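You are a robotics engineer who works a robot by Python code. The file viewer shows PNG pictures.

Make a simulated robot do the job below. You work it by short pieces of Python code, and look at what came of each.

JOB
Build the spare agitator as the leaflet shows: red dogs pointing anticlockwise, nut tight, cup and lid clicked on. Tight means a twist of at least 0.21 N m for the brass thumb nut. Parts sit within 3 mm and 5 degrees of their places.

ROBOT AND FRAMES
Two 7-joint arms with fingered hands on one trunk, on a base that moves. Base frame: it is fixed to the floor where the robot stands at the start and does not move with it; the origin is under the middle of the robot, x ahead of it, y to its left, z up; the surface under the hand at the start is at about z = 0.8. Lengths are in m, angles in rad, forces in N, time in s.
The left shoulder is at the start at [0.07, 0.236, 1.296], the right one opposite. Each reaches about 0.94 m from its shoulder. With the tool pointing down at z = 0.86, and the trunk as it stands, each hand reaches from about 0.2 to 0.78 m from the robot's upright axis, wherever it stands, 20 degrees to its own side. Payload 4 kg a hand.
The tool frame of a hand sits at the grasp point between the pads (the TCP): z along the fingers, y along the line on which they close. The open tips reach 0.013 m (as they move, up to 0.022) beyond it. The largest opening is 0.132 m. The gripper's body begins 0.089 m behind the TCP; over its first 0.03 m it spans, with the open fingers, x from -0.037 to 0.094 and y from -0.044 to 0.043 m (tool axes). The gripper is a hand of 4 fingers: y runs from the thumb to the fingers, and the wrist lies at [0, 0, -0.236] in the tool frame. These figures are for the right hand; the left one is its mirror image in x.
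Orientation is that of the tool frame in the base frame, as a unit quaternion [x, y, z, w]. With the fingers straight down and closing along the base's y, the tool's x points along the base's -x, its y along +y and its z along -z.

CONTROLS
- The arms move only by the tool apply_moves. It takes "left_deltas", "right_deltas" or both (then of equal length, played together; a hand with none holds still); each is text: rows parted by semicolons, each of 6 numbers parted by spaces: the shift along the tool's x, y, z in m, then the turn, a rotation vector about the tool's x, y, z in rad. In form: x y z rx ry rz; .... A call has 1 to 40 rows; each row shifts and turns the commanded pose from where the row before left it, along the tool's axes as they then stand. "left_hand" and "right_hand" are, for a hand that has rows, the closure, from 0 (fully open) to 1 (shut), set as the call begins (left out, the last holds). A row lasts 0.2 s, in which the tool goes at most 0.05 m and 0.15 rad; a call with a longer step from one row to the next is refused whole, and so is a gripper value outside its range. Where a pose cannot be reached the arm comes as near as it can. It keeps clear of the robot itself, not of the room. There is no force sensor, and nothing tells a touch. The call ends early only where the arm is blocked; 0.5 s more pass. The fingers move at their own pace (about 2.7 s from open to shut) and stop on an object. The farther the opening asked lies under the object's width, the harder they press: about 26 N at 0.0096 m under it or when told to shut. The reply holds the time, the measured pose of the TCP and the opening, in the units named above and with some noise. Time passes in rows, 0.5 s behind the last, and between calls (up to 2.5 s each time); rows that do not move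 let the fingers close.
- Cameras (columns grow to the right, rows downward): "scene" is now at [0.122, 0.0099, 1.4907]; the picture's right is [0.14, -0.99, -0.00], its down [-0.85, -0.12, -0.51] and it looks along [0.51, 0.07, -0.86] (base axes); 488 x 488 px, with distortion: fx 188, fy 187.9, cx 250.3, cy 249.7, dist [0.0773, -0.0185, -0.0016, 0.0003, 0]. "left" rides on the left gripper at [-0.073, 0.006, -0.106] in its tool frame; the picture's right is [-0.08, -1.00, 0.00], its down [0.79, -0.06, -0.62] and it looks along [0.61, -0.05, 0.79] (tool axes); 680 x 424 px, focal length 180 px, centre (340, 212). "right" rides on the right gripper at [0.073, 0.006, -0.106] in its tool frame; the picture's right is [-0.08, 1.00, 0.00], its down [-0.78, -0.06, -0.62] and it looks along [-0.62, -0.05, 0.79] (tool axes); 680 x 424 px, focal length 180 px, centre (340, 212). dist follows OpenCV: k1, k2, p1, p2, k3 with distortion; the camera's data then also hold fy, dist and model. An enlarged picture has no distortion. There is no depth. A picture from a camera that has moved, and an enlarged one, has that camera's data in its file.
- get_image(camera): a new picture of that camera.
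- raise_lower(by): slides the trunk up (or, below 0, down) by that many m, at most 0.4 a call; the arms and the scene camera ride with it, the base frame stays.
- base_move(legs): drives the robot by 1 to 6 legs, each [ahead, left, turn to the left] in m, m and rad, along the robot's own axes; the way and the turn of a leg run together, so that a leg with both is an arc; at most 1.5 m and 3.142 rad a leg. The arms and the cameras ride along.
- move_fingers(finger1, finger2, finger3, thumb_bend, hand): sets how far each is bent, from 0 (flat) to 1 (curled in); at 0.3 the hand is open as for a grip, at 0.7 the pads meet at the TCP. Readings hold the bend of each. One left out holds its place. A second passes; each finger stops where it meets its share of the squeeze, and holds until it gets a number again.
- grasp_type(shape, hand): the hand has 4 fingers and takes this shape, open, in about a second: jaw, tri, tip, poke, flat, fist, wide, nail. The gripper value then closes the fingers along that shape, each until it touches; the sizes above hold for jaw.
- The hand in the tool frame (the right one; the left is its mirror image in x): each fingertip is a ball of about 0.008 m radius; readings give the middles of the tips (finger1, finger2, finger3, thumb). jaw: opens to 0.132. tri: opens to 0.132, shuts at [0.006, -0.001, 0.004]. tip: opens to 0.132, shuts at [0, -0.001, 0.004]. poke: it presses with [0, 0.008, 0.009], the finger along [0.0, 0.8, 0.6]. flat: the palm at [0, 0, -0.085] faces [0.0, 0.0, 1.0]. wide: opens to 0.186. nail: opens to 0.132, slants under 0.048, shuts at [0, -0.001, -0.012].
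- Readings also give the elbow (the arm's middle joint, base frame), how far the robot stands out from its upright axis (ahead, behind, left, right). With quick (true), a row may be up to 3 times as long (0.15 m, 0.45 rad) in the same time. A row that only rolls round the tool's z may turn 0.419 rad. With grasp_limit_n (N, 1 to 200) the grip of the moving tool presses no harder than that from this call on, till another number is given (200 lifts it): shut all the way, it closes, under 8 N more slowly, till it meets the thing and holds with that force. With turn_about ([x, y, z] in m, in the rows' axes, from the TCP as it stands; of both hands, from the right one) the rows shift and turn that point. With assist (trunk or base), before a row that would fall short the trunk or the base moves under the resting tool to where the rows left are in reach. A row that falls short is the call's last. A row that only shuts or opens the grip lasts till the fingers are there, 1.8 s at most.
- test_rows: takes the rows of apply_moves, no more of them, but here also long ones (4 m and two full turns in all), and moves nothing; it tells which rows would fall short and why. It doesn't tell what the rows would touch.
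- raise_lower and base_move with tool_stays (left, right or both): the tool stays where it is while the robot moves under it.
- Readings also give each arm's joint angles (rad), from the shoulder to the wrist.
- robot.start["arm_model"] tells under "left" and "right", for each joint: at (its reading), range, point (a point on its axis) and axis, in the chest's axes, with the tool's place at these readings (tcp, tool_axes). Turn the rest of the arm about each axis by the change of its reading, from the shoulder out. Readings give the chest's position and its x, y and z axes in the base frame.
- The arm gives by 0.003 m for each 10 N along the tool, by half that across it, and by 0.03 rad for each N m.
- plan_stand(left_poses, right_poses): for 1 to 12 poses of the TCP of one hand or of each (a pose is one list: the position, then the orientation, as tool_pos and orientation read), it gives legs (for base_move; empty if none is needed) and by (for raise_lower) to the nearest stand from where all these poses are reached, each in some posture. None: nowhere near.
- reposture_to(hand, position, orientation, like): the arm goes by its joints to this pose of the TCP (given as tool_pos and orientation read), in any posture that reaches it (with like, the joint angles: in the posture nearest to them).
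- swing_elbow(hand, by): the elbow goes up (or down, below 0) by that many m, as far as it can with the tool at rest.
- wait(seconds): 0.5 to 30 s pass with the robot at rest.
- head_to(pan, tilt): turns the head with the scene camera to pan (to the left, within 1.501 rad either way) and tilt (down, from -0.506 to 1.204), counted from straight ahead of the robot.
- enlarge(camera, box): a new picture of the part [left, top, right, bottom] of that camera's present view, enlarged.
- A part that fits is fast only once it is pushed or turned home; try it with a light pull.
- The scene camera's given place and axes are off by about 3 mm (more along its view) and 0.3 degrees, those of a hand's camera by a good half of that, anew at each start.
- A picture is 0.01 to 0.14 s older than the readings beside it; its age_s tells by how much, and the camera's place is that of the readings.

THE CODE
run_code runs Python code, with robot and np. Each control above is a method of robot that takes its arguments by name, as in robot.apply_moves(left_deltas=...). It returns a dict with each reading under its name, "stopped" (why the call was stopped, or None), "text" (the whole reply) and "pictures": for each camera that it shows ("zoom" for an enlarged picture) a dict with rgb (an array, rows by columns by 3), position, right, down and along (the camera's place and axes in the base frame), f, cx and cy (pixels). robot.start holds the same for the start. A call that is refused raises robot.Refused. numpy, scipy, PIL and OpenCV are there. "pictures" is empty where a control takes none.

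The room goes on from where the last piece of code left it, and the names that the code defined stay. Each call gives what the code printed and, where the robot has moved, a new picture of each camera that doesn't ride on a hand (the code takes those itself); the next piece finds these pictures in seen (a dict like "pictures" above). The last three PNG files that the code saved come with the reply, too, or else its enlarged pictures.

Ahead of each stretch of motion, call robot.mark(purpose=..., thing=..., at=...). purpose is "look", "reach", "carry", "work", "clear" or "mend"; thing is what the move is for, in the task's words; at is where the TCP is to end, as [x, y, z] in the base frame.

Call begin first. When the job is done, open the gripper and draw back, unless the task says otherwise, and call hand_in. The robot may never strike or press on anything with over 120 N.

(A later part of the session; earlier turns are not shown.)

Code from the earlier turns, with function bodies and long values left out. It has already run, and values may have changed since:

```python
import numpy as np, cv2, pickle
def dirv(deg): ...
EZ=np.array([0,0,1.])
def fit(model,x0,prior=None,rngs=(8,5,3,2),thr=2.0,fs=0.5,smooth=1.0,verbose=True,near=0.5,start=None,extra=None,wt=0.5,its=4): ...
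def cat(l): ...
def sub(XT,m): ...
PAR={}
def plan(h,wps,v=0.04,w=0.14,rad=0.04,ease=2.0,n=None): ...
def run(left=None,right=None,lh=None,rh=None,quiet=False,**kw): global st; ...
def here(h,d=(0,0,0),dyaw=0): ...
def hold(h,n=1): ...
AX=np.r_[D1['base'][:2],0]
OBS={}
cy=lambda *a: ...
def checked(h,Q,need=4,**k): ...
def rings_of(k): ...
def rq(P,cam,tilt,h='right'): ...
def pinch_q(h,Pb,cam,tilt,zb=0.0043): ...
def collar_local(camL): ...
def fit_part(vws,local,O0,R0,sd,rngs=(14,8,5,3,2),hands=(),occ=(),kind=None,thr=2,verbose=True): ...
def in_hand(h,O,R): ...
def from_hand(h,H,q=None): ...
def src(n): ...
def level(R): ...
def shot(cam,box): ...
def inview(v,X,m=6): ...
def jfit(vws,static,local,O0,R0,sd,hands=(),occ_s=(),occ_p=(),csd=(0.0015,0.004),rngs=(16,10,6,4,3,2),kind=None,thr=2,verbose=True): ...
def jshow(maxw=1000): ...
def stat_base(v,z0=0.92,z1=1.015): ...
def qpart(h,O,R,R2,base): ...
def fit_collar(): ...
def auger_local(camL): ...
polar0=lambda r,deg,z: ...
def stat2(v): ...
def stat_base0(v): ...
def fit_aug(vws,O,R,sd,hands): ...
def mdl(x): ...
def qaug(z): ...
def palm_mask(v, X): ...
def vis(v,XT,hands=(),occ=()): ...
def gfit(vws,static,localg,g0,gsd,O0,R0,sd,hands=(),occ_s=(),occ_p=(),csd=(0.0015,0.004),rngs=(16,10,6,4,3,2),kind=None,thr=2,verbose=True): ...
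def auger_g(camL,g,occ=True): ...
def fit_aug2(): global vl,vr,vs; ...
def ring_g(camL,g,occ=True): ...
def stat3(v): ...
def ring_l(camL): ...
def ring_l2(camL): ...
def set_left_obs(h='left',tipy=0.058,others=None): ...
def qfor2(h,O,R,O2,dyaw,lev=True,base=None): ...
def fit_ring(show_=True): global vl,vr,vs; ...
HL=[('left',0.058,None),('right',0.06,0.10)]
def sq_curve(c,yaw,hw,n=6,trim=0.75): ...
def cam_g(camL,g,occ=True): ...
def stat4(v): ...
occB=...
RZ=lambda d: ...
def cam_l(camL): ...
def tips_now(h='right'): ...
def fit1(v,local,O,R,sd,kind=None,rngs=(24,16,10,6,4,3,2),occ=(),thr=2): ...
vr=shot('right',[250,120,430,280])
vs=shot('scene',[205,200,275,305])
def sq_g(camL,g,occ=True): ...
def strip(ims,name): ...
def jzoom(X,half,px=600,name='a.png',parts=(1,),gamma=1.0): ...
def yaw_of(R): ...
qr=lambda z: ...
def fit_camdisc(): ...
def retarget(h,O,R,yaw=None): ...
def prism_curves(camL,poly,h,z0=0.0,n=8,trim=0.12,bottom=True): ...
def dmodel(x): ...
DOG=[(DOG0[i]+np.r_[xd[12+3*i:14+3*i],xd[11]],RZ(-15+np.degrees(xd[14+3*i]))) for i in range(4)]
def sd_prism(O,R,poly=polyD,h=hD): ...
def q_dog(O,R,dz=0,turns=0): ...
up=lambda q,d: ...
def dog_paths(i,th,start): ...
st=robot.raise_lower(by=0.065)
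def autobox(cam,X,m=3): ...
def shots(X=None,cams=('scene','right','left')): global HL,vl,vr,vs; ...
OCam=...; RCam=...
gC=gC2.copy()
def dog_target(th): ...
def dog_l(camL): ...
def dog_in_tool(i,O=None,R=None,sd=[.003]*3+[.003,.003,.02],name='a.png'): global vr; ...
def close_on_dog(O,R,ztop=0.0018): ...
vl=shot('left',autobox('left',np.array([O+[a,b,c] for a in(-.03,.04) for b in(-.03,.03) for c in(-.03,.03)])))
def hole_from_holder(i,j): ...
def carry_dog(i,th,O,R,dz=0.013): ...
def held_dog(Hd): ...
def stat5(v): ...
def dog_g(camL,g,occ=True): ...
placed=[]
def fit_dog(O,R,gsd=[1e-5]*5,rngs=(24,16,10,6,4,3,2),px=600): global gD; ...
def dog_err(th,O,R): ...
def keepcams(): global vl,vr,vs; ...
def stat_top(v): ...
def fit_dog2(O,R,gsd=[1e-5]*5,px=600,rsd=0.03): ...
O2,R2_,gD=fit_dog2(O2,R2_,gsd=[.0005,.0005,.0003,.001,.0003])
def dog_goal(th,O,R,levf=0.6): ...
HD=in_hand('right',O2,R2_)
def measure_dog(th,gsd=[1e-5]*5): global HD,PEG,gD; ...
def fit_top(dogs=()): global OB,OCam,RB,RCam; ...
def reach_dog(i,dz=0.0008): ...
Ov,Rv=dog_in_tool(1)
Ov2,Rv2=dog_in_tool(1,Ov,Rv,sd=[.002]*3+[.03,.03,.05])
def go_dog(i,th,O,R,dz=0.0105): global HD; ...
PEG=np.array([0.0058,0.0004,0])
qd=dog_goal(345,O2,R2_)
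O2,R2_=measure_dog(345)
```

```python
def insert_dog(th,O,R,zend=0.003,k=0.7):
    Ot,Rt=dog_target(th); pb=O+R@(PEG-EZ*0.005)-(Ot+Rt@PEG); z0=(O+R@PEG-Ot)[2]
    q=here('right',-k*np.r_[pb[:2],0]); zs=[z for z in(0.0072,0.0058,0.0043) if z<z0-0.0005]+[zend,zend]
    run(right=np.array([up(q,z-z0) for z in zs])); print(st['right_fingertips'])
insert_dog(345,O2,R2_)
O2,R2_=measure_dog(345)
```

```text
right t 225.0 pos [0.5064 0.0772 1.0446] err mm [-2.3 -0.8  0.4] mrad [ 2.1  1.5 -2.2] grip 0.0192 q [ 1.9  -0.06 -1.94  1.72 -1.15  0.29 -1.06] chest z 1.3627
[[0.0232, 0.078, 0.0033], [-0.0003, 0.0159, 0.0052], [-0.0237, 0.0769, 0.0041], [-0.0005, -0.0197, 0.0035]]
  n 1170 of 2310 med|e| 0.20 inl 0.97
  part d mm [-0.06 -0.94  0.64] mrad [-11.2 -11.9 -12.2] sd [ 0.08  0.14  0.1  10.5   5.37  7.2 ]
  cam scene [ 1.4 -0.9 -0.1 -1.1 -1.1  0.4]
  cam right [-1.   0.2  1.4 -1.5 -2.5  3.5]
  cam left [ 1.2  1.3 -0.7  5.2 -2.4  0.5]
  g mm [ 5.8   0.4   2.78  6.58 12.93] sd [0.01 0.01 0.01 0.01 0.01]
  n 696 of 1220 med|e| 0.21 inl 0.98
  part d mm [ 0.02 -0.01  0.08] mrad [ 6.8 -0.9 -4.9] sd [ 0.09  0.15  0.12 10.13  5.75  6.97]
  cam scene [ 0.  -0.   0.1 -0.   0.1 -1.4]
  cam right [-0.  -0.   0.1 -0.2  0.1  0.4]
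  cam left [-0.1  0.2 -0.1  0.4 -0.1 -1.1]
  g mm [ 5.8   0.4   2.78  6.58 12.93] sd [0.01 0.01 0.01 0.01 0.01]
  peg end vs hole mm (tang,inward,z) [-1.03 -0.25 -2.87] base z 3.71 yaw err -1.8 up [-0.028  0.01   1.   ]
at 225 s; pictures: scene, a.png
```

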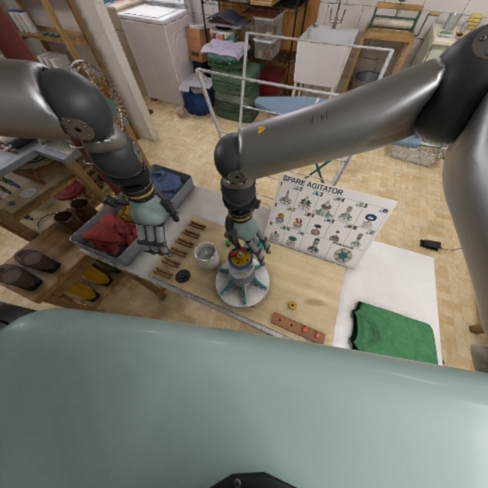

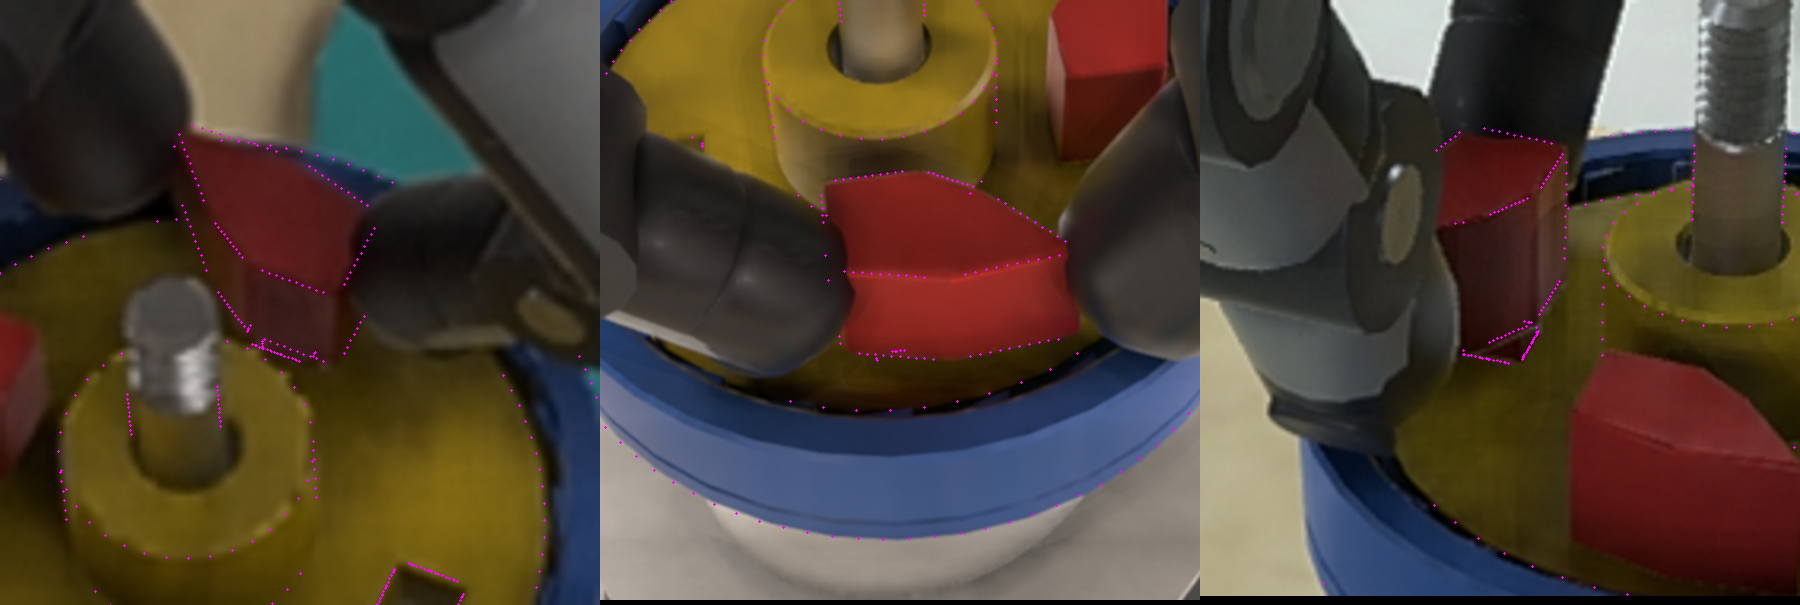

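```python
def release_dog(th):
    robot.mark(purpose='clear',thing='red dog',at=[float(x) for x in PAR['right'][:3]+EZ*0.03])
    run(right=hold('right',1),rh=0.775); print(st['right_fingertips'])
    shots(); Ot,Rt=dog_target(th); fit_top([(Ot,Rt)]+placed)
    O2,R2,_=fit_dog(Ot+EZ*0.001,Rt); keepcams(); O2,R2,_=fit_dog2(O2,R2,rsd=0.08); dog_err(th,O2,R2); return O2,R2
O2,R2_=release_dog(345)
```

```text
right t 226.5 pos [0.5064 0.0771 1.045 ] err mm [-2.3 -0.9  0.8] mrad [2.2 1.5 0.1] grip 0.0294 q [ 1.9  -0.06 -1.94  1.72 -1.15  0.29 -1.06] chest z 1.3626
[[0.023, 0.0985, -0.0086], [-0.0003, 0.0234, 0.0053], [-0.0228, 0.1002, -0.0098], [-0.0004, -0.0234, 0.004]]
ring [   0.37    0.65 1016.21] [ 0.0009 -0.0002  1.    ]
cam [   0.41   -0.44 1020.66] [ 0.0048 -0.0015  1.    ] yaw -15.56
  n 1257 of 2307 med|e| 0.18 inl 0.97
  part d mm [-0.55 -0.91 -0.71] mrad [-29.1 -18.8 -37.3] sd [ 0.08  0.13  0.1  10.29  5.71  7.63]
  cam scene [ 0.1 -0.3  0.3 -0.5 -0.2 -0.4]
  cam right [ 0.   0.  -0.   0.1 -0.2  0.1]
  cam left [ 0.4 -0.1  0.  -0.2 -0.9  0.2]
  g mm [ 5.8   0.4   2.78  6.58 12.93] sd [0.01 0.01 0.01 0.01 0.01]
  n 832 of 1258 med|e| 0.14 inl 0.98
  part d mm [-0.01 -0.02 -0.02] mrad [-0.4 -0.2  0.3] sd [ 0.09  0.16  0.12 11.99  6.72  8.69]
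  cam scene [ 0.  -0.  -0.1  0.  -0.1  0.3]
  cam right [-0.   0.  -0.1  0.3  0.2  0. ]
  cam left [-0.1  0.1 -0.2  0.6 -0.  -0.8]
  g mm [ 5.8   0.4   2.78  6.58 12.93] sd [0.01 0.01 0.01 0.01 0.01]
  peg end vs hole mm (tang,inward,z) [-0.97 -0.15 -6.45] base z 0.12 yaw err -0.96 up [0.024 0.026 0.999]
at 227 s; pictures: scene, a.png
```

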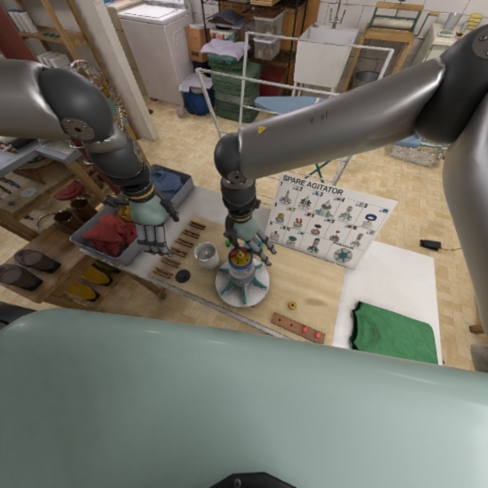

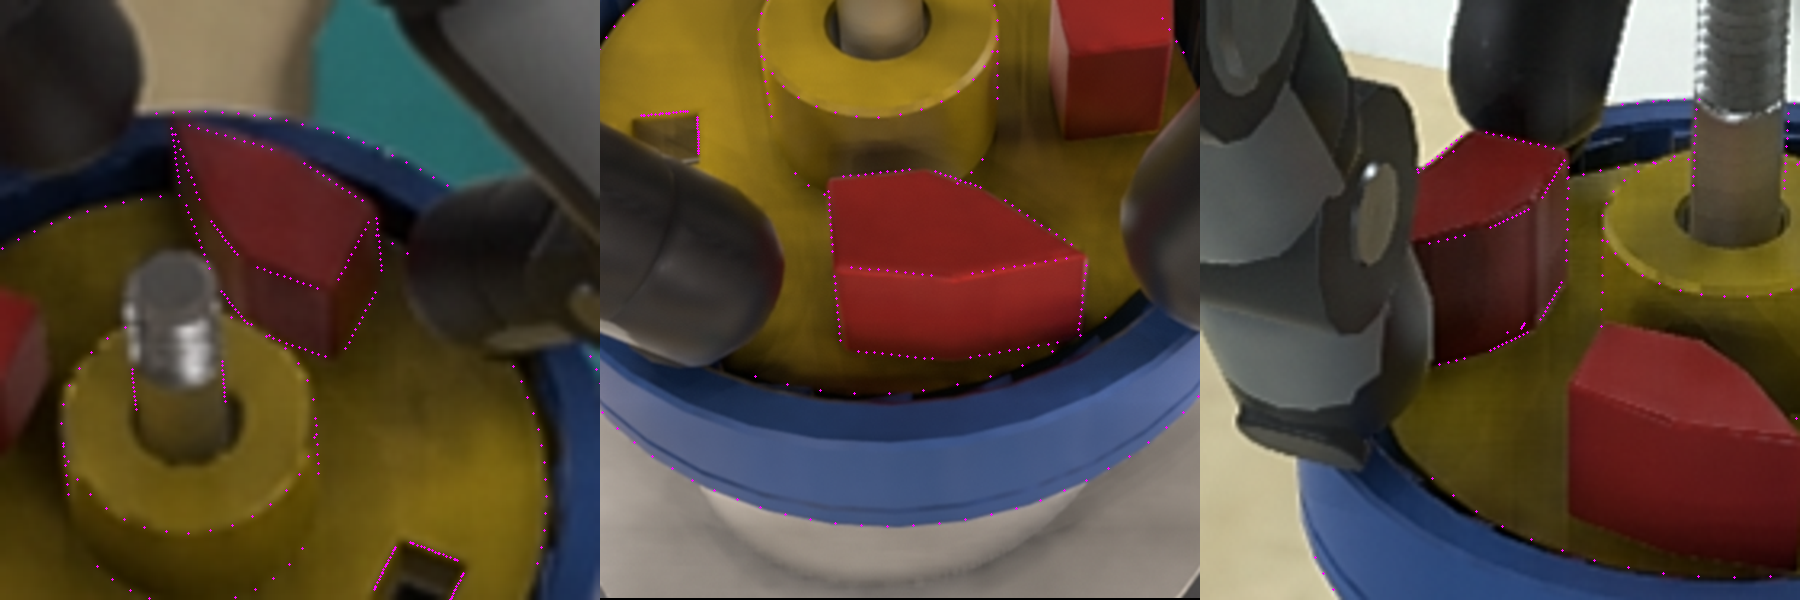

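```python
placed.append((O2.copy(),R2_.copy())); OBS['pdog1']=sd_prism(O2,R2_)
APP=dirv(249)*0.0007+dirv(159)*0.0008   # steady offset seen at the first two picks
_reach=reach_dog
def reach_dog(i,dz=0.0008):
    sv=DOG[i]; DOG[i]=(sv[0]+APP,sv[1]); r=_reach(i,dz); DOG[i]=sv; return r
Q,qg=reach_dog(2); print(len(Q)); checked('right',Q[1:],need=2.5,tipy=0.0236,others=0.10,top=6)
robot.mark(purpose='reach',thing='red dog',at=[float(x) for x in qg[:3]])
run(right=np.vstack([Q,Q[-1:]])); print(st['right_fingertips'])
Ov,Rv=dog_in_tool(2)
```

```text
15
  clear: [(np.float64(3.4), 'dog2', 'row13', '[0, -25, 4]'), (np.float64(3.4), 'holder', 'row13', '[0, 24, 5]'), (np.float64(12.2), 'board', 'row13', '[0, -25, 4]'), (np.float64(22.3), 'stud', 'row1.5', '[0, -25, 4]'), (np.float64(31.4), 'dog3', 'row13', '[0, -25, 4]'), (np.float64(32.2), 'pdog1', 'row0', '[0, -25, 4]')]
right t 230.6 pos [ 0.3298 -0.1701  0.838 ] err mm [-0.5 -0.5  2.5] mrad [-4.7  3.9  1. ] grip 0.0294 q [ 1.29  0.62 -2.18  2.27 -1.08 -0.66  0.34] chest z 1.3616
[[0.0227, 0.1005, -0.0121], [-0.0003, 0.0234, 0.0053], [-0.0226, 0.1026, -0.0118], [-0.0004, -0.0234, 0.004]]
  n 87 of 110 med|e| 0.18 inl 0.91
  d mm [-1.07  0.42 -0.2 ] mrad [-0.5 -1.2 -4.4]
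  tool mm: pinch pt [-0.67  0.37  5.29] tip top [ -0.6  -10.49   2.58] blunt top [-1.66 11.43  2.6 ] up [-0.     0.001 -1.   ]
at 231 s; pictures: scene, a.png
```

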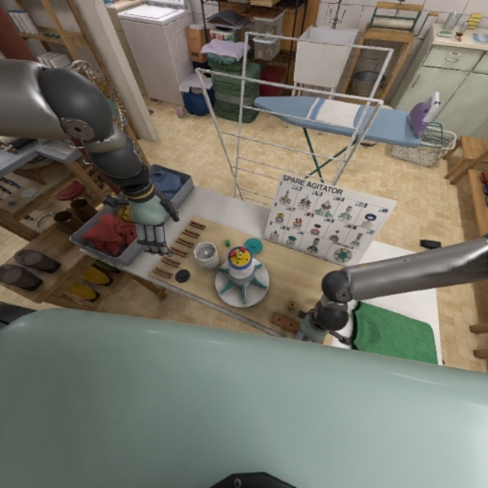

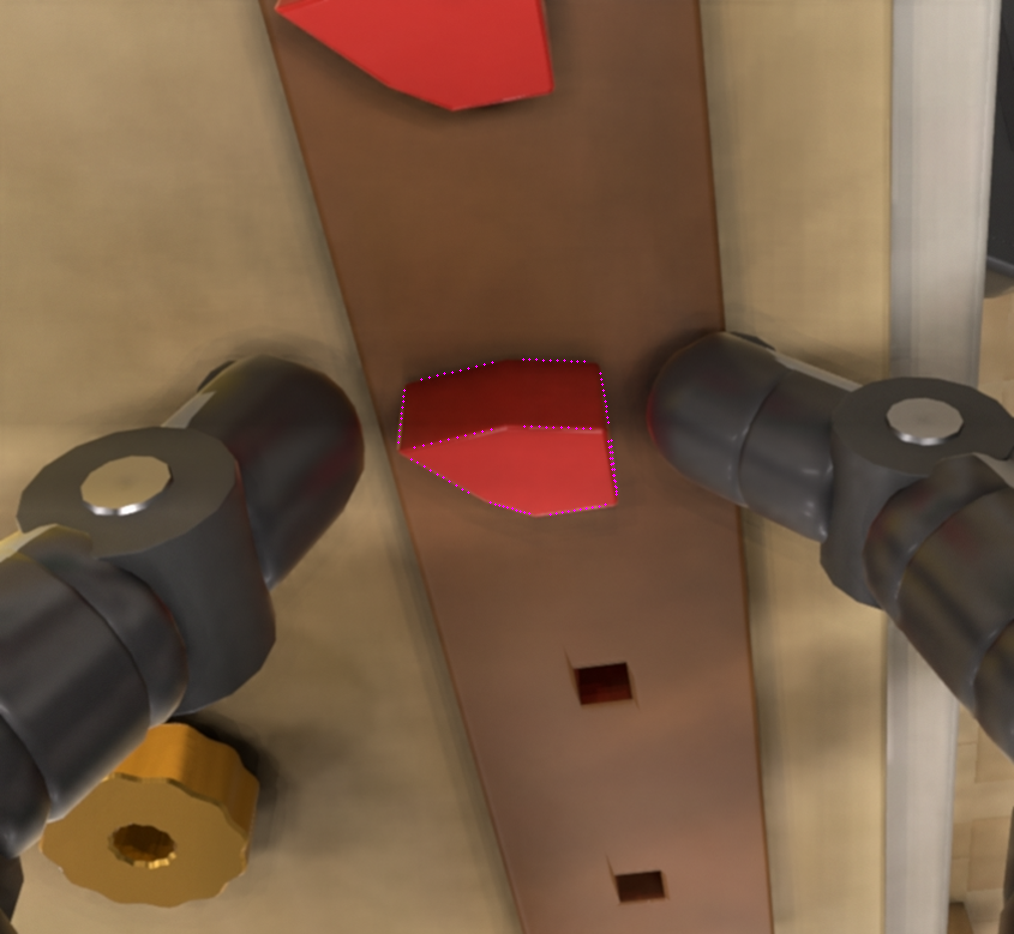

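```python
close_on_dog(Ov,Rv,ztop=0.0022)
Ov2,Rv2=dog_in_tool(2,Ov,Rv,sd=[.002]*3+[.03,.03,.05])
```

```text
shift tool mm [-0.74  0.97  0.39]
right t 231.4 pos [ 0.3269 -0.1675  0.8361] err mm [-2.8  1.   1. ] mrad [-4.7  3.9  1. ] grip 0.0294 q [ 1.29  0.61 -2.18  2.27 -1.08 -0.66  0.35] chest z 1.3616
right t 232.5 pos [ 0.3269 -0.1676  0.8361] err mm [-2.8  0.9  1. ] mrad [-4.7  3.9  1. ] grip 0.02 q [ 1.29  0.61 -2.18  2.27 -1.08 -0.66  0.35] chest z 1.3616
[[0.0227, 0.099, -0.0089], [0.0004, 0.0163, 0.0053], [-0.0232, 0.0982, -0.008], [0.0002, -0.0188, 0.0025]] [0.05, 0.65, 0.06, 0.64]
  n 57 of 73 med|e| 0.15 inl 0.93
  d mm [-0.04 -0.76  0.47] mrad [-11.4   6.3 -46.6]
  tool mm: pinch pt [ 1.2  -0.67  4.4 ] tip top [  1.73 -11.52   1.71] blunt top [-0.35 10.32  1.71] up [-0.013 -0.001 -1.   ]
at 233 s; pictures: scene, a.png
```

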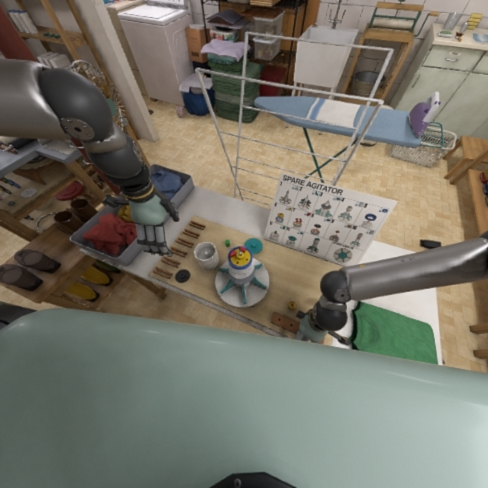

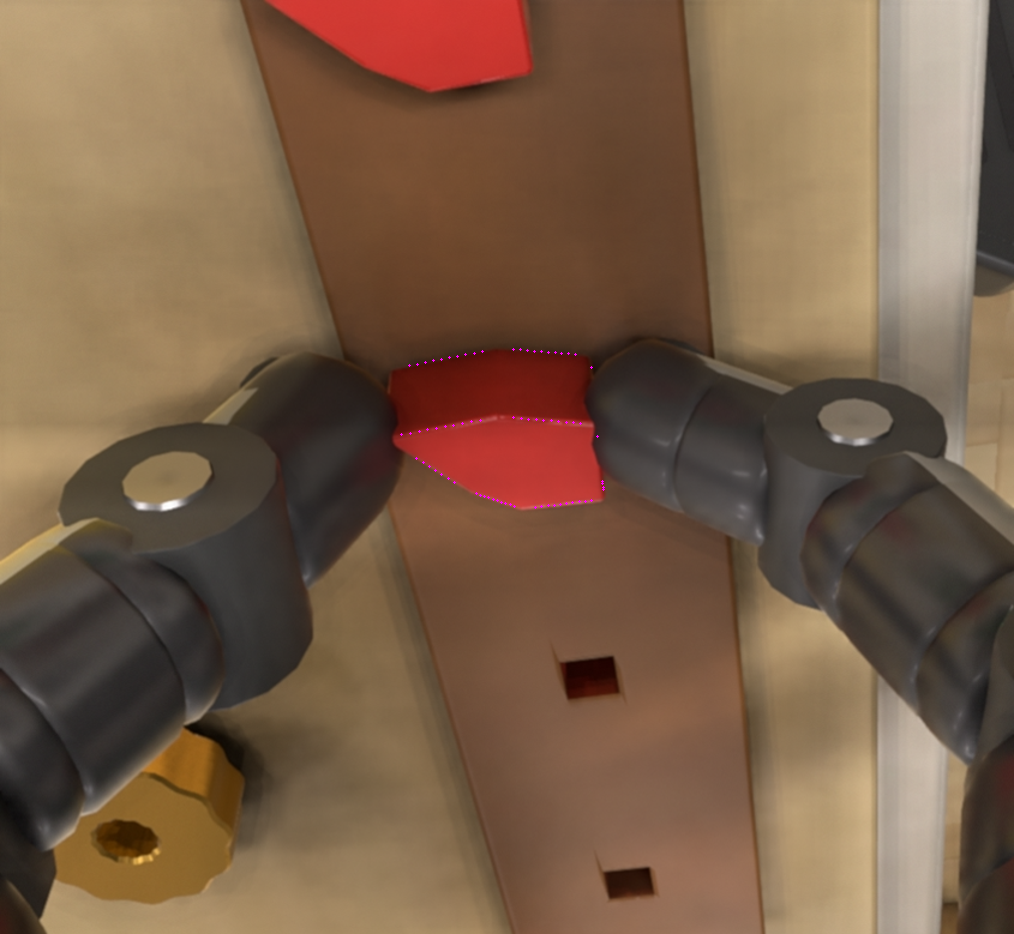

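```python
HD=in_hand('right',Ov2,Rv2); qp=q_dog(*dog_target(255))
robot.mark(purpose='carry',thing='red dog',at=[float(x) for x in qp[:3]])
q=PAR['right'].copy(); run(right=np.array([up(q,d) for d in(0.003,0.009,0.016)])); print(st['right_fingertips'])
O,R=from_hand('right',HD); Ov3,Rv3=dog_in_tool(2,O,R,sd=[.002]*3+[.02,.02,.05])
```

```text
right t 233.8 pos [ 0.3263 -0.1685  0.8522] err mm [-3.4  0.   1.1] mrad [-3.6  2.2  1. ] grip 0.0197 q [ 1.32  0.62 -2.17  2.31 -1.12 -0.64  0.4 ] chest z 1.3616
[[0.0224, 0.079, 0.0037], [0.0004, 0.0163, 0.0053], [-0.0238, 0.0761, 0.0041], [0.0002, -0.0188, 0.0025]]
  n 49 of 80 med|e| 0.21 inl 0.94
  d mm [-0.97 -0.21  1.05] mrad [-4.  -1.6 -9.4]
  tool mm: pinch pt [1.8  0.24 3.31] tip top [  2.43 -10.6    0.58] blunt top [ 0.15 11.22  0.65] up [-0.016  0.002 -1.   ]
at 234 s; pictures: scene, a.png
```

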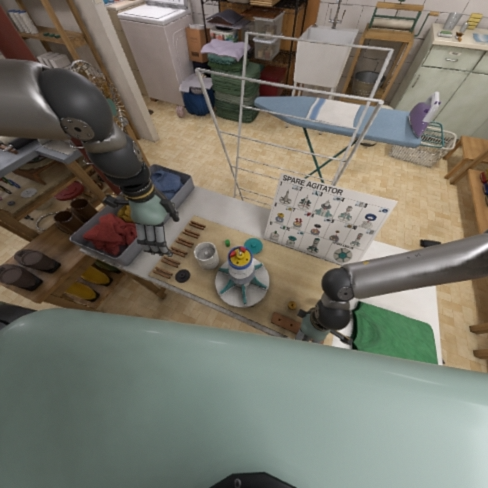

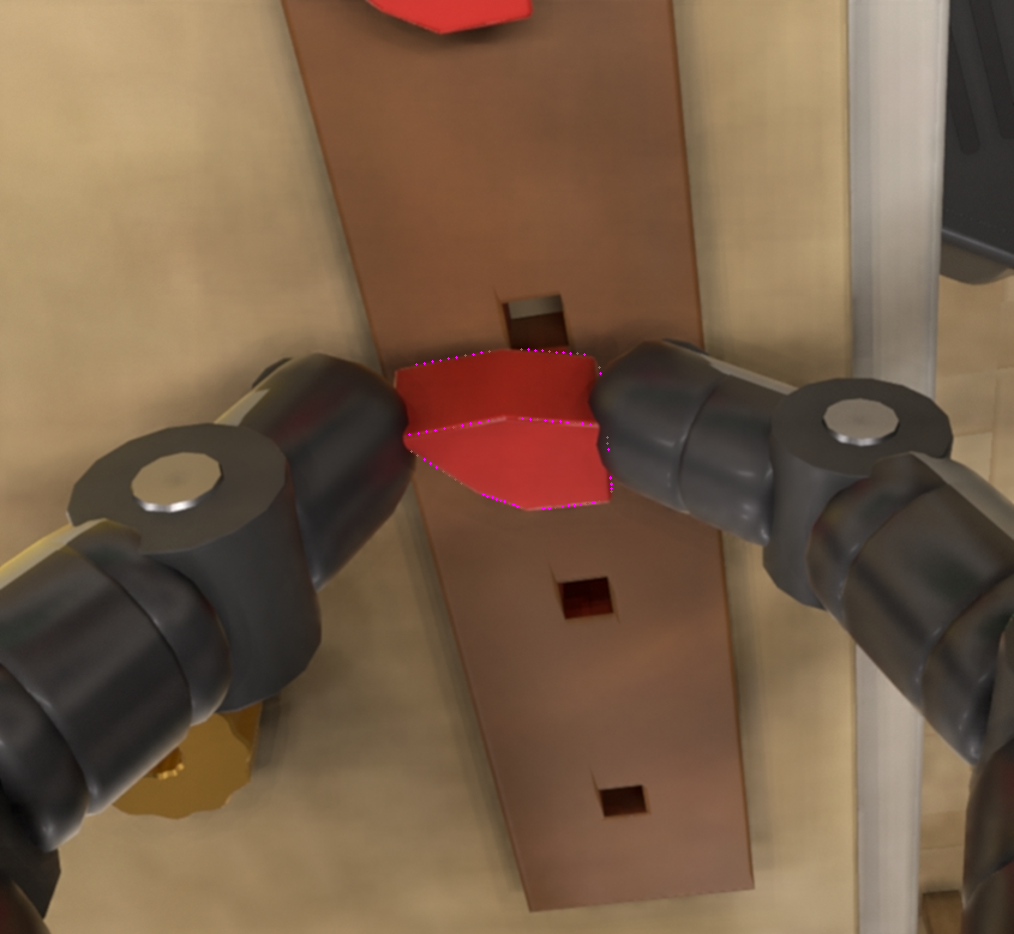

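```python
def go_dog(i,th,O,R,dz=0.0102,lifted=False,pre=(-0.0026,-0.0012)):
    global HD
    OBS.pop('dog%d'%i,None)
    O=O-R@np.r_[pre,0]; HD=in_hand('right',O,R)
    Ot,Rt=dog_target(th); dy=(yaw_of(Rt)-yaw_of(R)+135)%360-135
    qq=lambda d:qfor2('right',O,R,Ot+EZ*d,dy)
    q0=PAR['right'].copy(); qe=qq(dz); first=np.zeros((0,8)) if lifted else np.array([up(q0,0.003),up(q0,0.010)])
    hgt=0.03 if th in(345,255) else 0.036
    qh=qq(hgt); m=q0+(qh-q0)*0.7; m[2]=qh[2]+0.002; w=q0+(qh-q0)*0.08; w[2]=q0[2]+(0.035 if lifted else 0.05); qh[3]=qe[3]-(qe[3]-q0[3])*0.02
    if not lifted: PAR['right']=first[-1].copy()
    Q=np.vstack([first,plan('right',[w,m,qh,qe],v=0.042,w=0.148,rad=0.025,ease=1.5)]); PAR['right']=q0
    print(len(Q)); checked('right',Q[2:],need=3,tipy=0.018,others=0.08,held=held_dog(HD),top=6)
    robot.mark(purpose='carry',thing='red dog',at=[float(x) for x in qq(0.003)[:3]])
    run(right=np.vstack([Q,Q[-1:]])); print(st['right_fingertips'])
Om=(Ov3+from_hand('right',HD)[0])/2
go_dog(2,255,Om,Rv3,lifted=True)
O2,R2_=measure_dog(255)
```

```text
11
  clear: [(np.float64(3.4), 'cam', 'row8', 'held'), (np.float64(6.9), 'camhub', 'row8', 'held'), (np.float64(7.8), 'blue', 'row8', 'held'), (np.float64(11.5), 'shaft', 'row8', 'held'), (np.float64(13.5), 'pdog1', 'row8', '[0, -19, 4]'), (np.float64(13.9), 'square', 'row8', 'held')]
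right t 237.2 pos [0.4735 0.0539 1.0511] err mm [-2.8 -1.5  0.4] mrad [-1.6  1.2  4.5] grip 0.0194 q [ 1.9   0.04 -1.88  1.91 -1.17  0.2   0.61] chest z 1.3607
[[0.0228, 0.078, 0.0048], [0.0004, 0.0163, 0.0053], [-0.023, 0.0768, 0.0036], [0.0005, -0.0183, 0.0033]]
  n 941 of 1818 med|e| 0.18 inl 0.97
  part d mm [-2.77 -0.51 -0.17] mrad [-11.9  -8.7 -31.3] sd [0.09 0.08 0.09 4.01 6.86 6.95]
  cam scene [ 0.2 -1.  -0.3 -1.5 -0.1 -1.8]
  cam right [-0.2 -0.1  0.8  3.3  0.7  0.8]
  cam left [ 1.5  0.6 -0.2  3.9 -3.1  0.4]
  g mm [ 5.8   0.4   2.78  6.58 12.93] sd [0.01 0.01 0.01 0.01 0.01]
  n 494 of 802 med|e| 0.14 inl 0.97
  part d mm [-0.01  0.01  0.  ] mrad [-1.2 -0.1 -0.3] sd [0.09 0.08 0.09 4.2  6.87 6.95]
  cam scene [-0.  -0.1 -0.   0.1 -0.   0.1]
  cam right [ 0.   0.1  0.1  1.  -0.2  0.2]
  cam left [-0.1  0.2 -0.2  0.8  0.1 -0.2]
  g mm [ 5.8   0.4   2.78  6.58 12.93] sd [0.01 0.01 0.01 0.01 0.01]
  peg end vs hole mm (tang,inward,z) [-2.48 -1.4   3.54] base z 10.11 yaw err -1.81 up [-0.012  0.01   1.   ]
at 237 s; pictures: scene, a.png
```

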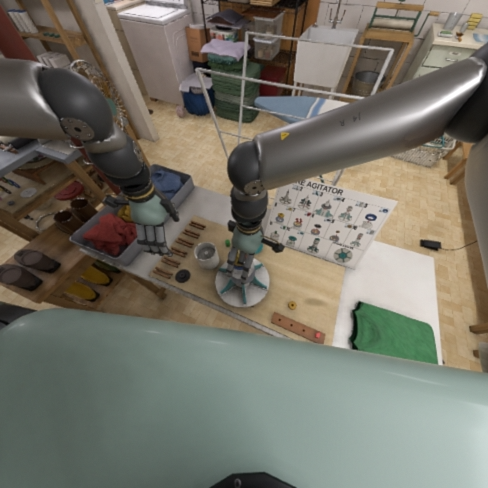

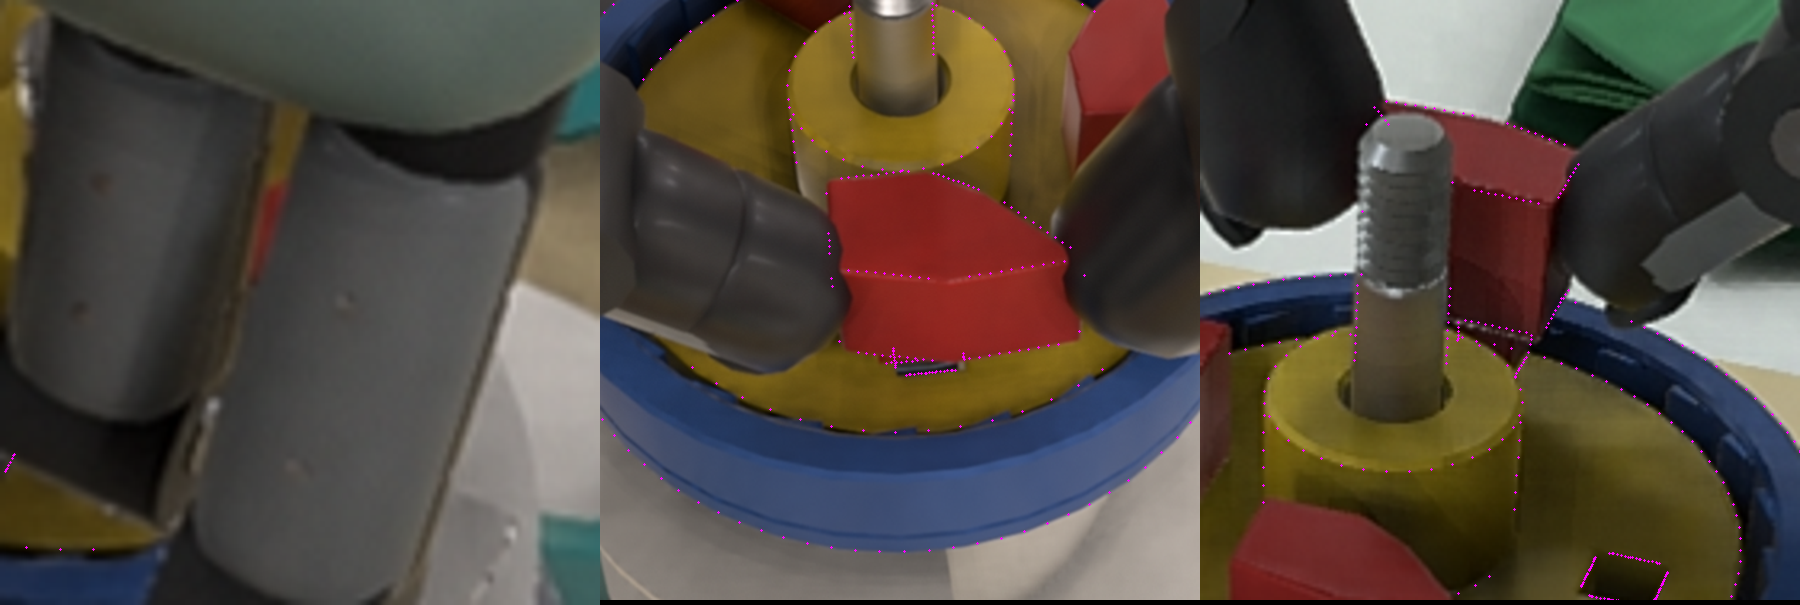

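```python
qd=dog_goal(255,O2,R2_,levf=0.0)
run(right=np.array([qd(z) for z in(0.0088,0.008,0.008)]))
O2,R2_=measure_dog(255)
```

```text
right t 237.9 pos [0.476  0.0547 1.0492] err mm [-3.2 -1.5  0.6] mrad [-5.7  3.  -1.5] grip 0.0194 q [ 1.89  0.04 -1.89  1.9  -1.17  0.2   0.58] chest z 1.3607
  n 960 of 1793 med|e| 0.19 inl 0.97
  part d mm [ 0.61 -0.24  0.48] mrad [ 33.6 -21.3  -5.7] sd [0.12 0.11 0.1  4.45 8.26 7.09]
  cam scene [ 0.4 -0.9 -0.2 -1.2 -0.2 -0.9]
  cam right [-0.4  0.3  0.4  5.  -2.   5.8]
  cam left [ 1.7  0.3 -0.1  3.6 -3.1  0.3]
  g mm [ 5.8   0.4   2.78  6.58 12.93] sd [0.01 0.01 0.01 0.01 0.01]
  n 531 of 809 med|e| 0.13 inl 0.99
  part d mm [0.04 0.02 0.01] mrad [-1.5 -3.2 -3.4] sd [0.09 0.09 0.08 4.25 6.15 5.97]
  cam scene [ 0.  -0.  -0.1  0.1 -0.  -0.1]
  cam right [-0.   0.2 -0.   1.3  0.1 -0.1]
  cam left [-0.1  0.1 -0.3  0.7  0.1 -0.3]
  g mm [ 5.8   0.4   2.78  6.58 12.93] sd [0.01 0.01 0.01 0.01 0.01]
  peg end vs hole mm (tang,inward,z) [0.8  0.15 2.02] base z 8.59 yaw err -0.53 up [-0.027 -0.027  0.999]
at 238 s; pictures: scene, a.png
```

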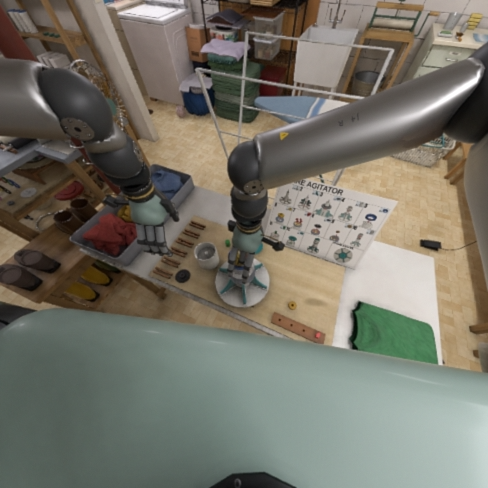

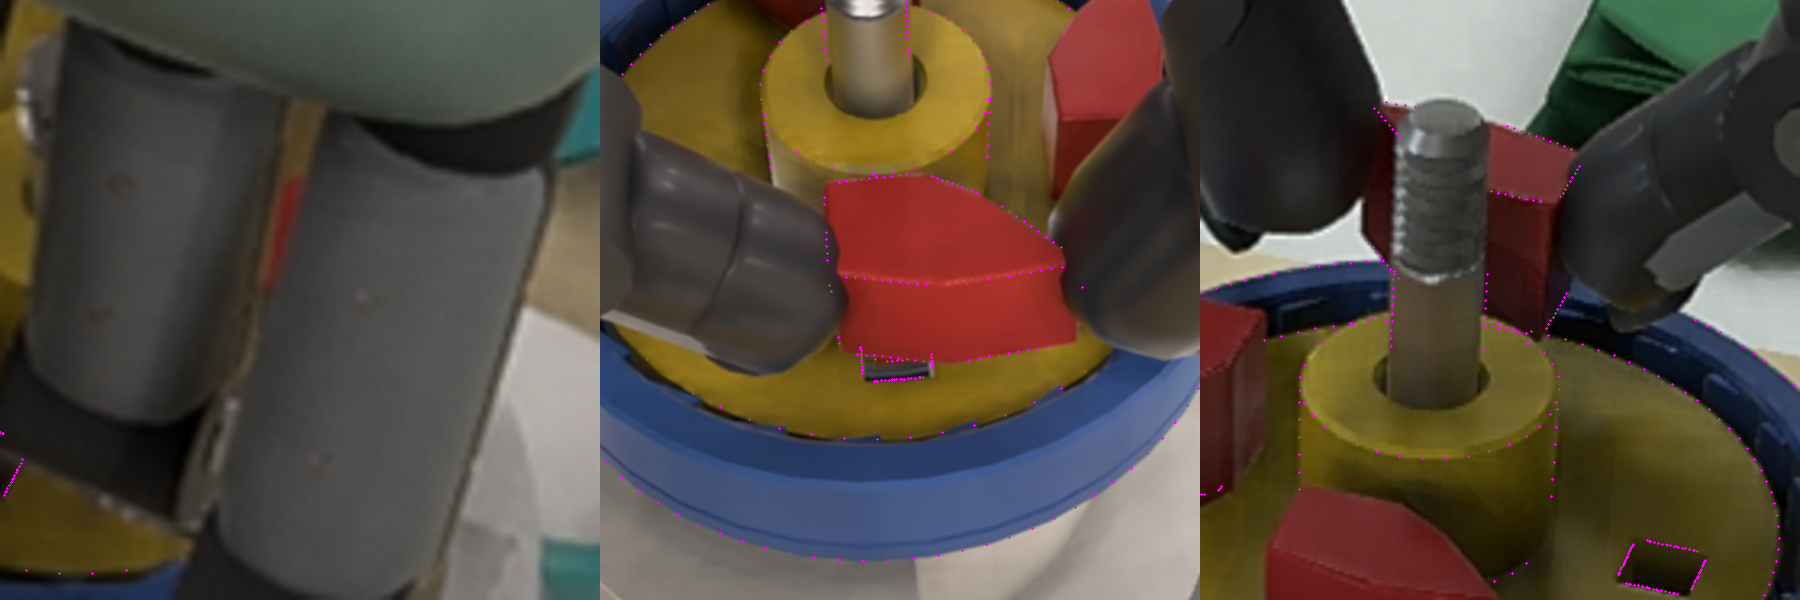

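```python
insert_dog(255,O2,R2_,k=1.1)
O2,R2_=measure_dog(255)
```

```text
right t 239.0 pos [0.4757 0.0551 1.0436] err mm [-2.6 -1.2  0.6] mrad [-5.7  3.  -1.5] grip 0.0194 q [ 1.88  0.03 -1.9   1.9  -1.17  0.19  0.58] chest z 1.3608
[[0.0228, 0.078, 0.0048], [0.0004, 0.0163, 0.0053], [-0.023, 0.0768, 0.0036], [0.0005, -0.0183, 0.0033]]
  n 924 of 1713 med|e| 0.18 inl 0.97
  part d mm [-0.38  0.55  0.  ] mrad [ 4.4  2.6 -2.4] sd [0.11 0.08 0.09 4.34 8.74 6.67]
  cam scene [ 0.2 -1.  -0.3 -1.3 -0.2 -1.9]
  cam right [ 0.1  0.6  0.8  5.2 -2.4  5. ]
  cam left [ 1.6 -0.  -0.3  2.7 -3.1  0.3]
  g mm [ 5.8   0.4   2.78  6.58 12.93] sd [0.01 0.01 0.01 0.01 0.01]
  n 474 of 705 med|e| 0.16 inl 0.97
  part d mm [ 0.07 -0.07  0.02] mrad [-1.2  0.5  3.1] sd [0.13 0.08 0.1  4.57 9.75 7.34]
  cam scene [-0.  -0.1  0.   0.1  0.   0.1]
  cam right [-0.   0.2  0.   1.4  0.3  0.4]
  cam left [-0.1 -0.  -0.3 -0.   0.3 -0.6]
  g mm [ 5.8   0.4   2.78  6.58 12.93] sd [0.01 0.01 0.01 0.01 0.01]
  peg end vs hole mm (tang,inward,z) [-0.49  0.43 -3.57] base z 3.0 yaw err -0.49 up [-0.023 -0.03   0.999]
at 239 s; pictures: scene, a.png
```

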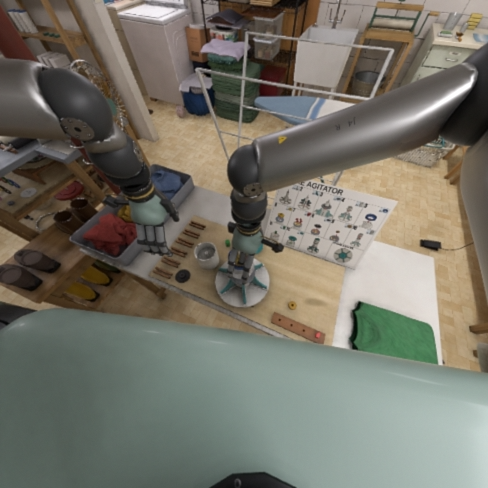

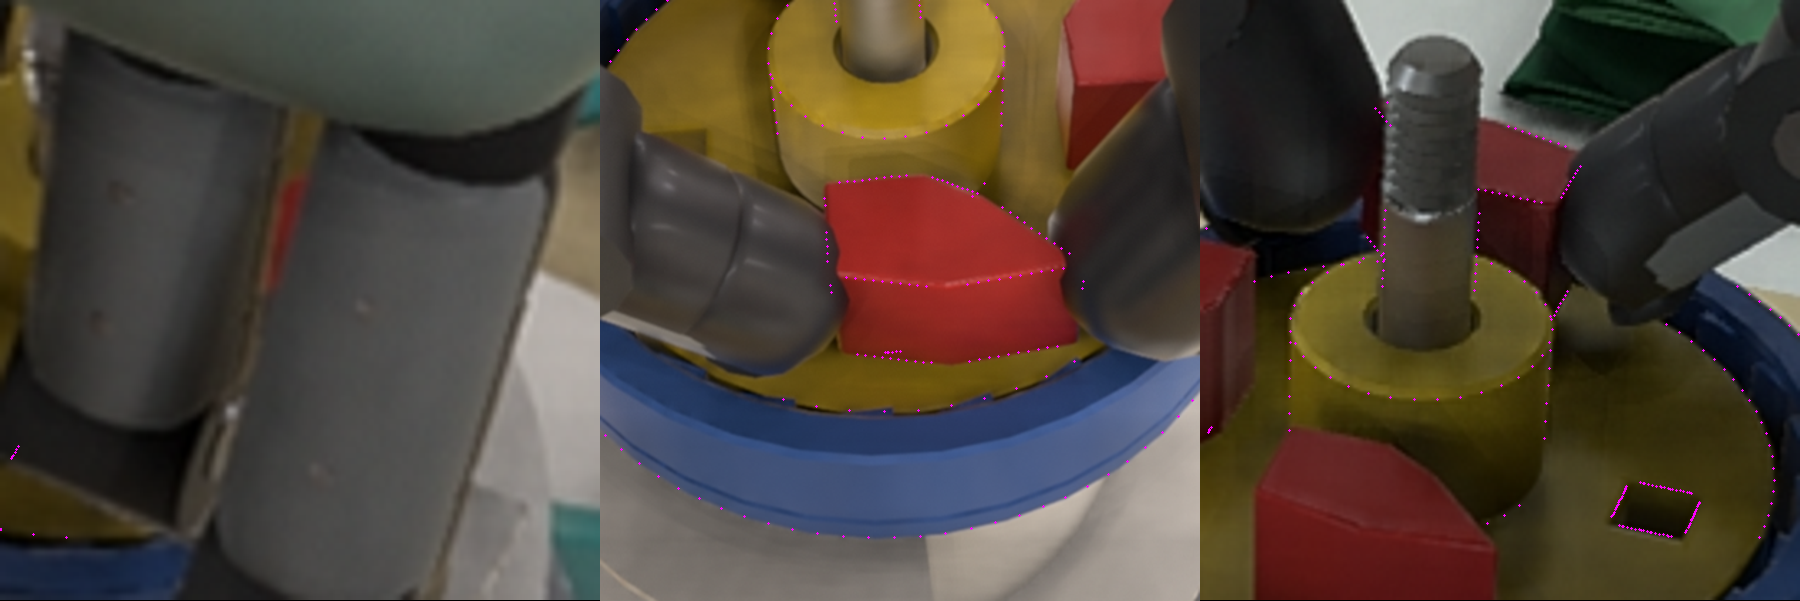

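```python
O2,R2_=release_dog(255)
```

```text
right t 240.4 pos [0.4757 0.0552 1.0435] err mm [-2.6 -1.1  0.5] mrad [-5.7  3.  -1.5] grip 0.0308 q [ 1.88  0.03 -1.9   1.9  -1.16  0.19  0.58] chest z 1.3607
[[0.0224, 0.0829, 0.0026], [0.0008, 0.0219, 0.0051], [-0.0235, 0.0818, 0.0023], [0.0009, -0.0232, 0.0027]]
ring [   0.36    0.11 1016.16] [ 0.0008 -0.0031  1.    ]
cam [   0.46   -0.87 1020.74] [ 0.0005 -0.0045  1.    ] yaw -16.23
  n 978 of 1783 med|e| 0.15 inl 0.98
  part d mm [-0.27  0.4  -0.8 ] mrad [ 15.1  -1.6 -52.1] sd [0.09 0.07 0.09 4.38 7.19 5.79]
  cam scene [ 0.2 -0.   0.1 -0.1 -0.4 -0.9]
  cam right [ 0.  -0.  -0.  -0.1 -0.1  0. ]
  cam left [ 0.1  0.1 -0.   0.2 -0.3  0.2]
  g mm [ 5.8   0.4   2.78  6.58 12.93] sd [0.01 0.01 0.01 0.01 0.01]
  n 472 of 772 med|e| 0.12 inl 0.98
  part d mm [ 0.02  0.01 -0.04] mrad [-0.9 -1.9 -0.9] sd [0.1  0.07 0.1  4.82 7.18 5.99]
  cam scene [-0.   0.   0.1 -0.   0.   0.1]
  cam right [ 0.  -0.   0.  -0.1 -0.2 -0.4]
  cam left [-0.1  0.1 -0.1  0.3  0.2  0.2]
  g mm [ 5.8   0.4   2.78  6.58 12.93] sd [0.01 0.01 0.01 0.01 0.01]
  peg end vs hole mm (tang,inward,z) [-0.24  0.51 -6.41] base z 0.16 yaw err -2.36 up [ 0.    -0.015  1.   ]
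at 240 s; pictures: scene, a.png
```

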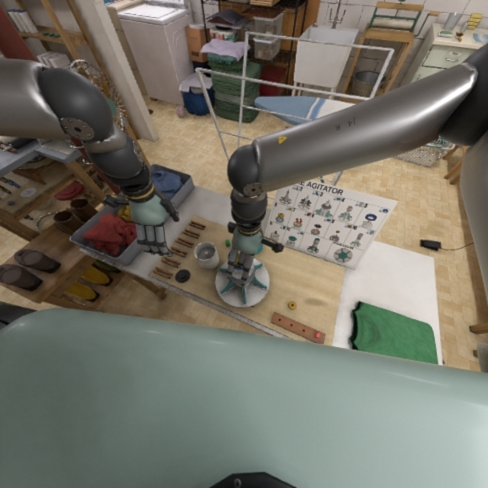

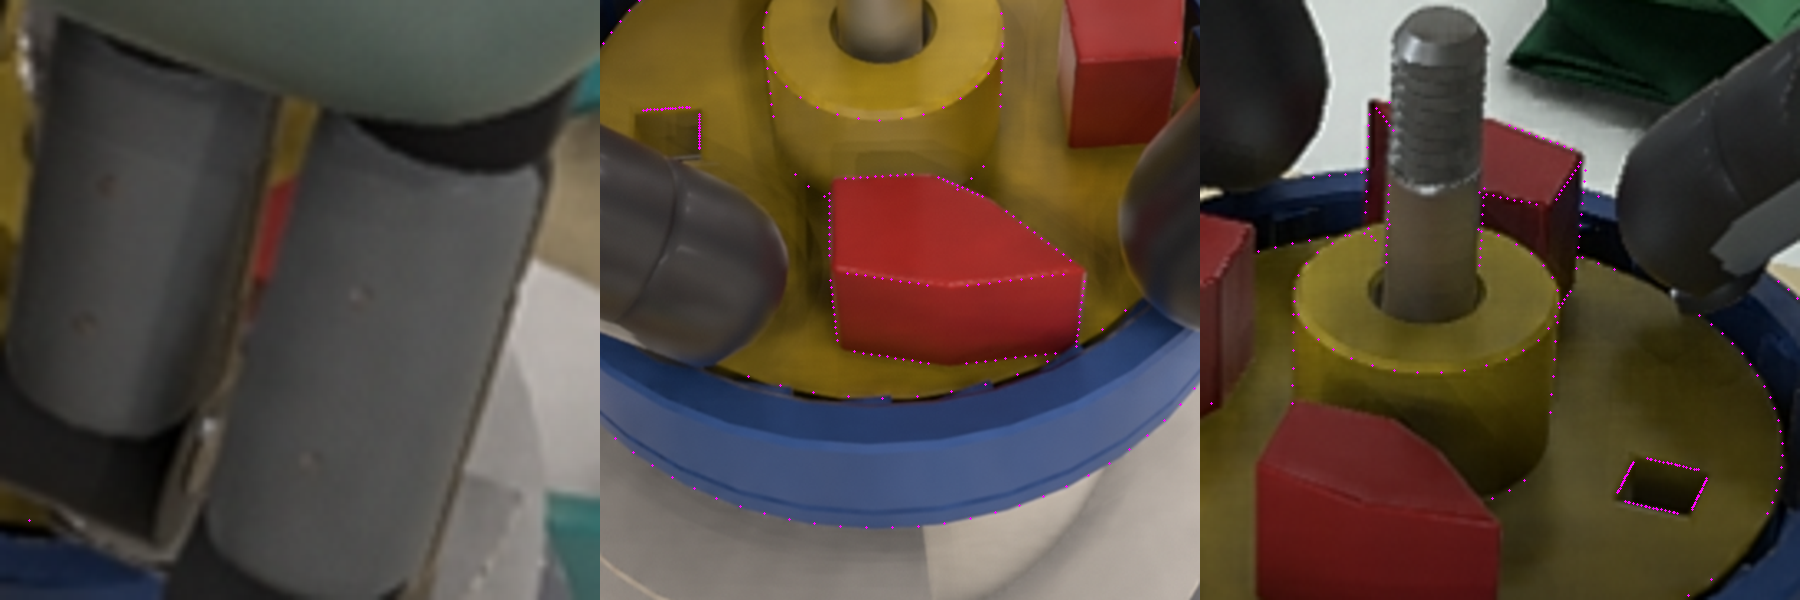

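```python
placed.append((O2.copy(),R2_.copy())); OBS['pdog2']=sd_prism(O2,R2_)
APP=dirv(249)*0.0005+dirv(159)*0.0008
Q,qg=reach_dog(3); print(len(Q)); checked('right',Q[1:],need=2.5,tipy=0.0236,others=0.10,top=6)
robot.mark(purpose='reach',thing='red dog',at=[float(x) for x in qg[:3]])
run(right=np.vstack([Q,Q[-1:]])); print(st['right_fingertips'])
Ov,Rv=dog_in_tool(3,name='b.png')
def check_dogs(ths,views=('scene','left')):
    """placed dogs and the cam, each held level"""
    global OCam,RCam
    shots(cams=views); V_=lambda:[dict(scene=vs,left=vl,right=vr)[c] for c in views]
    def stat_low(v):
        S=stat4(v); return sub(S,(S[0][:,2]<1.012)|(S[0][:,2]>1.04))
    od=[sd_prism(*p) for p in placed]
    OCam,RCam,_=gfit(V_(),stat_low,cam_g,gC,[1e-5]*7,OCam,level(RCam),[.002]*3+[.004,.004,.03],hands=HL,occ_s=occB+od,occ_p=[OBS['stud'],OBS['blue']]+od,rngs=(20,12,8,5,3,2),verbose=False); keepcams()
    print('cam',((OCam-AX)*1000).round(2),RCam[:,2].round(4),'yaw',round(yaw_of(RCam),2)); cur=[]
    for i,th in enumerate(ths):
        O,R=placed[i]; oth=[o for j,o in enumerate(od) if j!=i]
        O,R,_=gfit(V_(),stat_top,lambda c,g,o:(dog_l(c),np.ones(len(dog_l(c)[0]),bool)),[0.],[1e-5],O,level(R),[.002,.002,.001,.004,.004,.06],hands=HL,occ_s=od+[cy(OCam[:2],0.0112,1.03,1.0425),OBS['stud'],lambda X:OBS['blue'](X)+0.0003],occ_p=oth+[OBS['stud'],OBS['camhub'],OBS['blue']],rngs=(8,5,3,2),csd=(0.0003,0.001),verbose=False)
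        placed[i]=(O,R); dog_err(th,O,R); print('     sd yaw deg',round(np.degrees(fit.sd[5]),2),'abs yaw err',round((yaw_of(R)-th-90+180)%360-180,2)); cur.append([m[1][1] for m in jfit.m])
    jfit.m=[(v,[X[0],cat([c[k] for c in cur])]) for k,(v,X) in enumerate(jfit.m)]; jzoom(OCam+EZ*0.015,0.045,900)
check_dogs((75,345,255))
```

```text
13
  clear: [(np.float64(3.4), 'dog3', 'row11', '[0, -25, 4]'), (np.float64(3.4), 'holder', 'row11', '[0, 24, 5]'), (np.float64(12.2), 'board', 'row11', '[0, -25, 4]'), (np.float64(26.5), 'stud', 'row0', '[0, 24, 5]'), (np.float64(36.1), 'pdog2', 'row0', '[0, -25, 4]'), (np.float64(39.8), 'camhub', 'row0', '[0, 24, 5]')]
right t 244.8 pos [ 0.317  -0.2137  0.8374] err mm [-1.7 -0.8  1.9] mrad [-2.5  0.6  3.3] grip 0.0301 q [ 1.09  0.88 -1.98  2.3  -1.14 -0.74  0.11] chest z 1.3626
[[0.0226, 0.101, -0.0104], [0.0002, 0.0234, 0.0045], [-0.0228, 0.1028, -0.0127], [0.0001, -0.0248, 0.0035]]
  n 84 of 110 med|e| 0.29 inl 0.85
  d mm [-1.59 -0.74  0.35] mrad [-0.5 -1.1  0.3]
  tool mm: pinch pt [0.76 0.43 4.74] tip top [  0.77 -10.43   2.03] blunt top [-0.19 11.49  2.05] up [-0.     0.001 -1.   ]
cam [   0.26   -0.51 1020.84] [-0.0004  0.      1.    ] yaw -16.02
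  peg end vs hole mm (tang,inward,z) [-0.08  0.37 -6.3 ] base z 0.28 yaw err 0.26 up [0.    0.001 1.   ]
     sd yaw deg 0.48 abs yaw err -0.76
  peg end vs hole mm (tang,inward,z) [-0.11 -0.09 -6.36] base z 0.22 yaw err 0.12 up [-0.001 -0.001  1.   ]
     sd yaw deg 0.4 abs yaw err -0.9
  peg end vs hole mm (tang,inward,z) [-0.08  0.27 -6.34] base z 0.23 yaw err -3.09 up [ 0.    -0.001  1.   ]
     sd yaw deg 0.59 abs yaw err -4.11
at 245 s; pictures: scene, b.png, a.png
```

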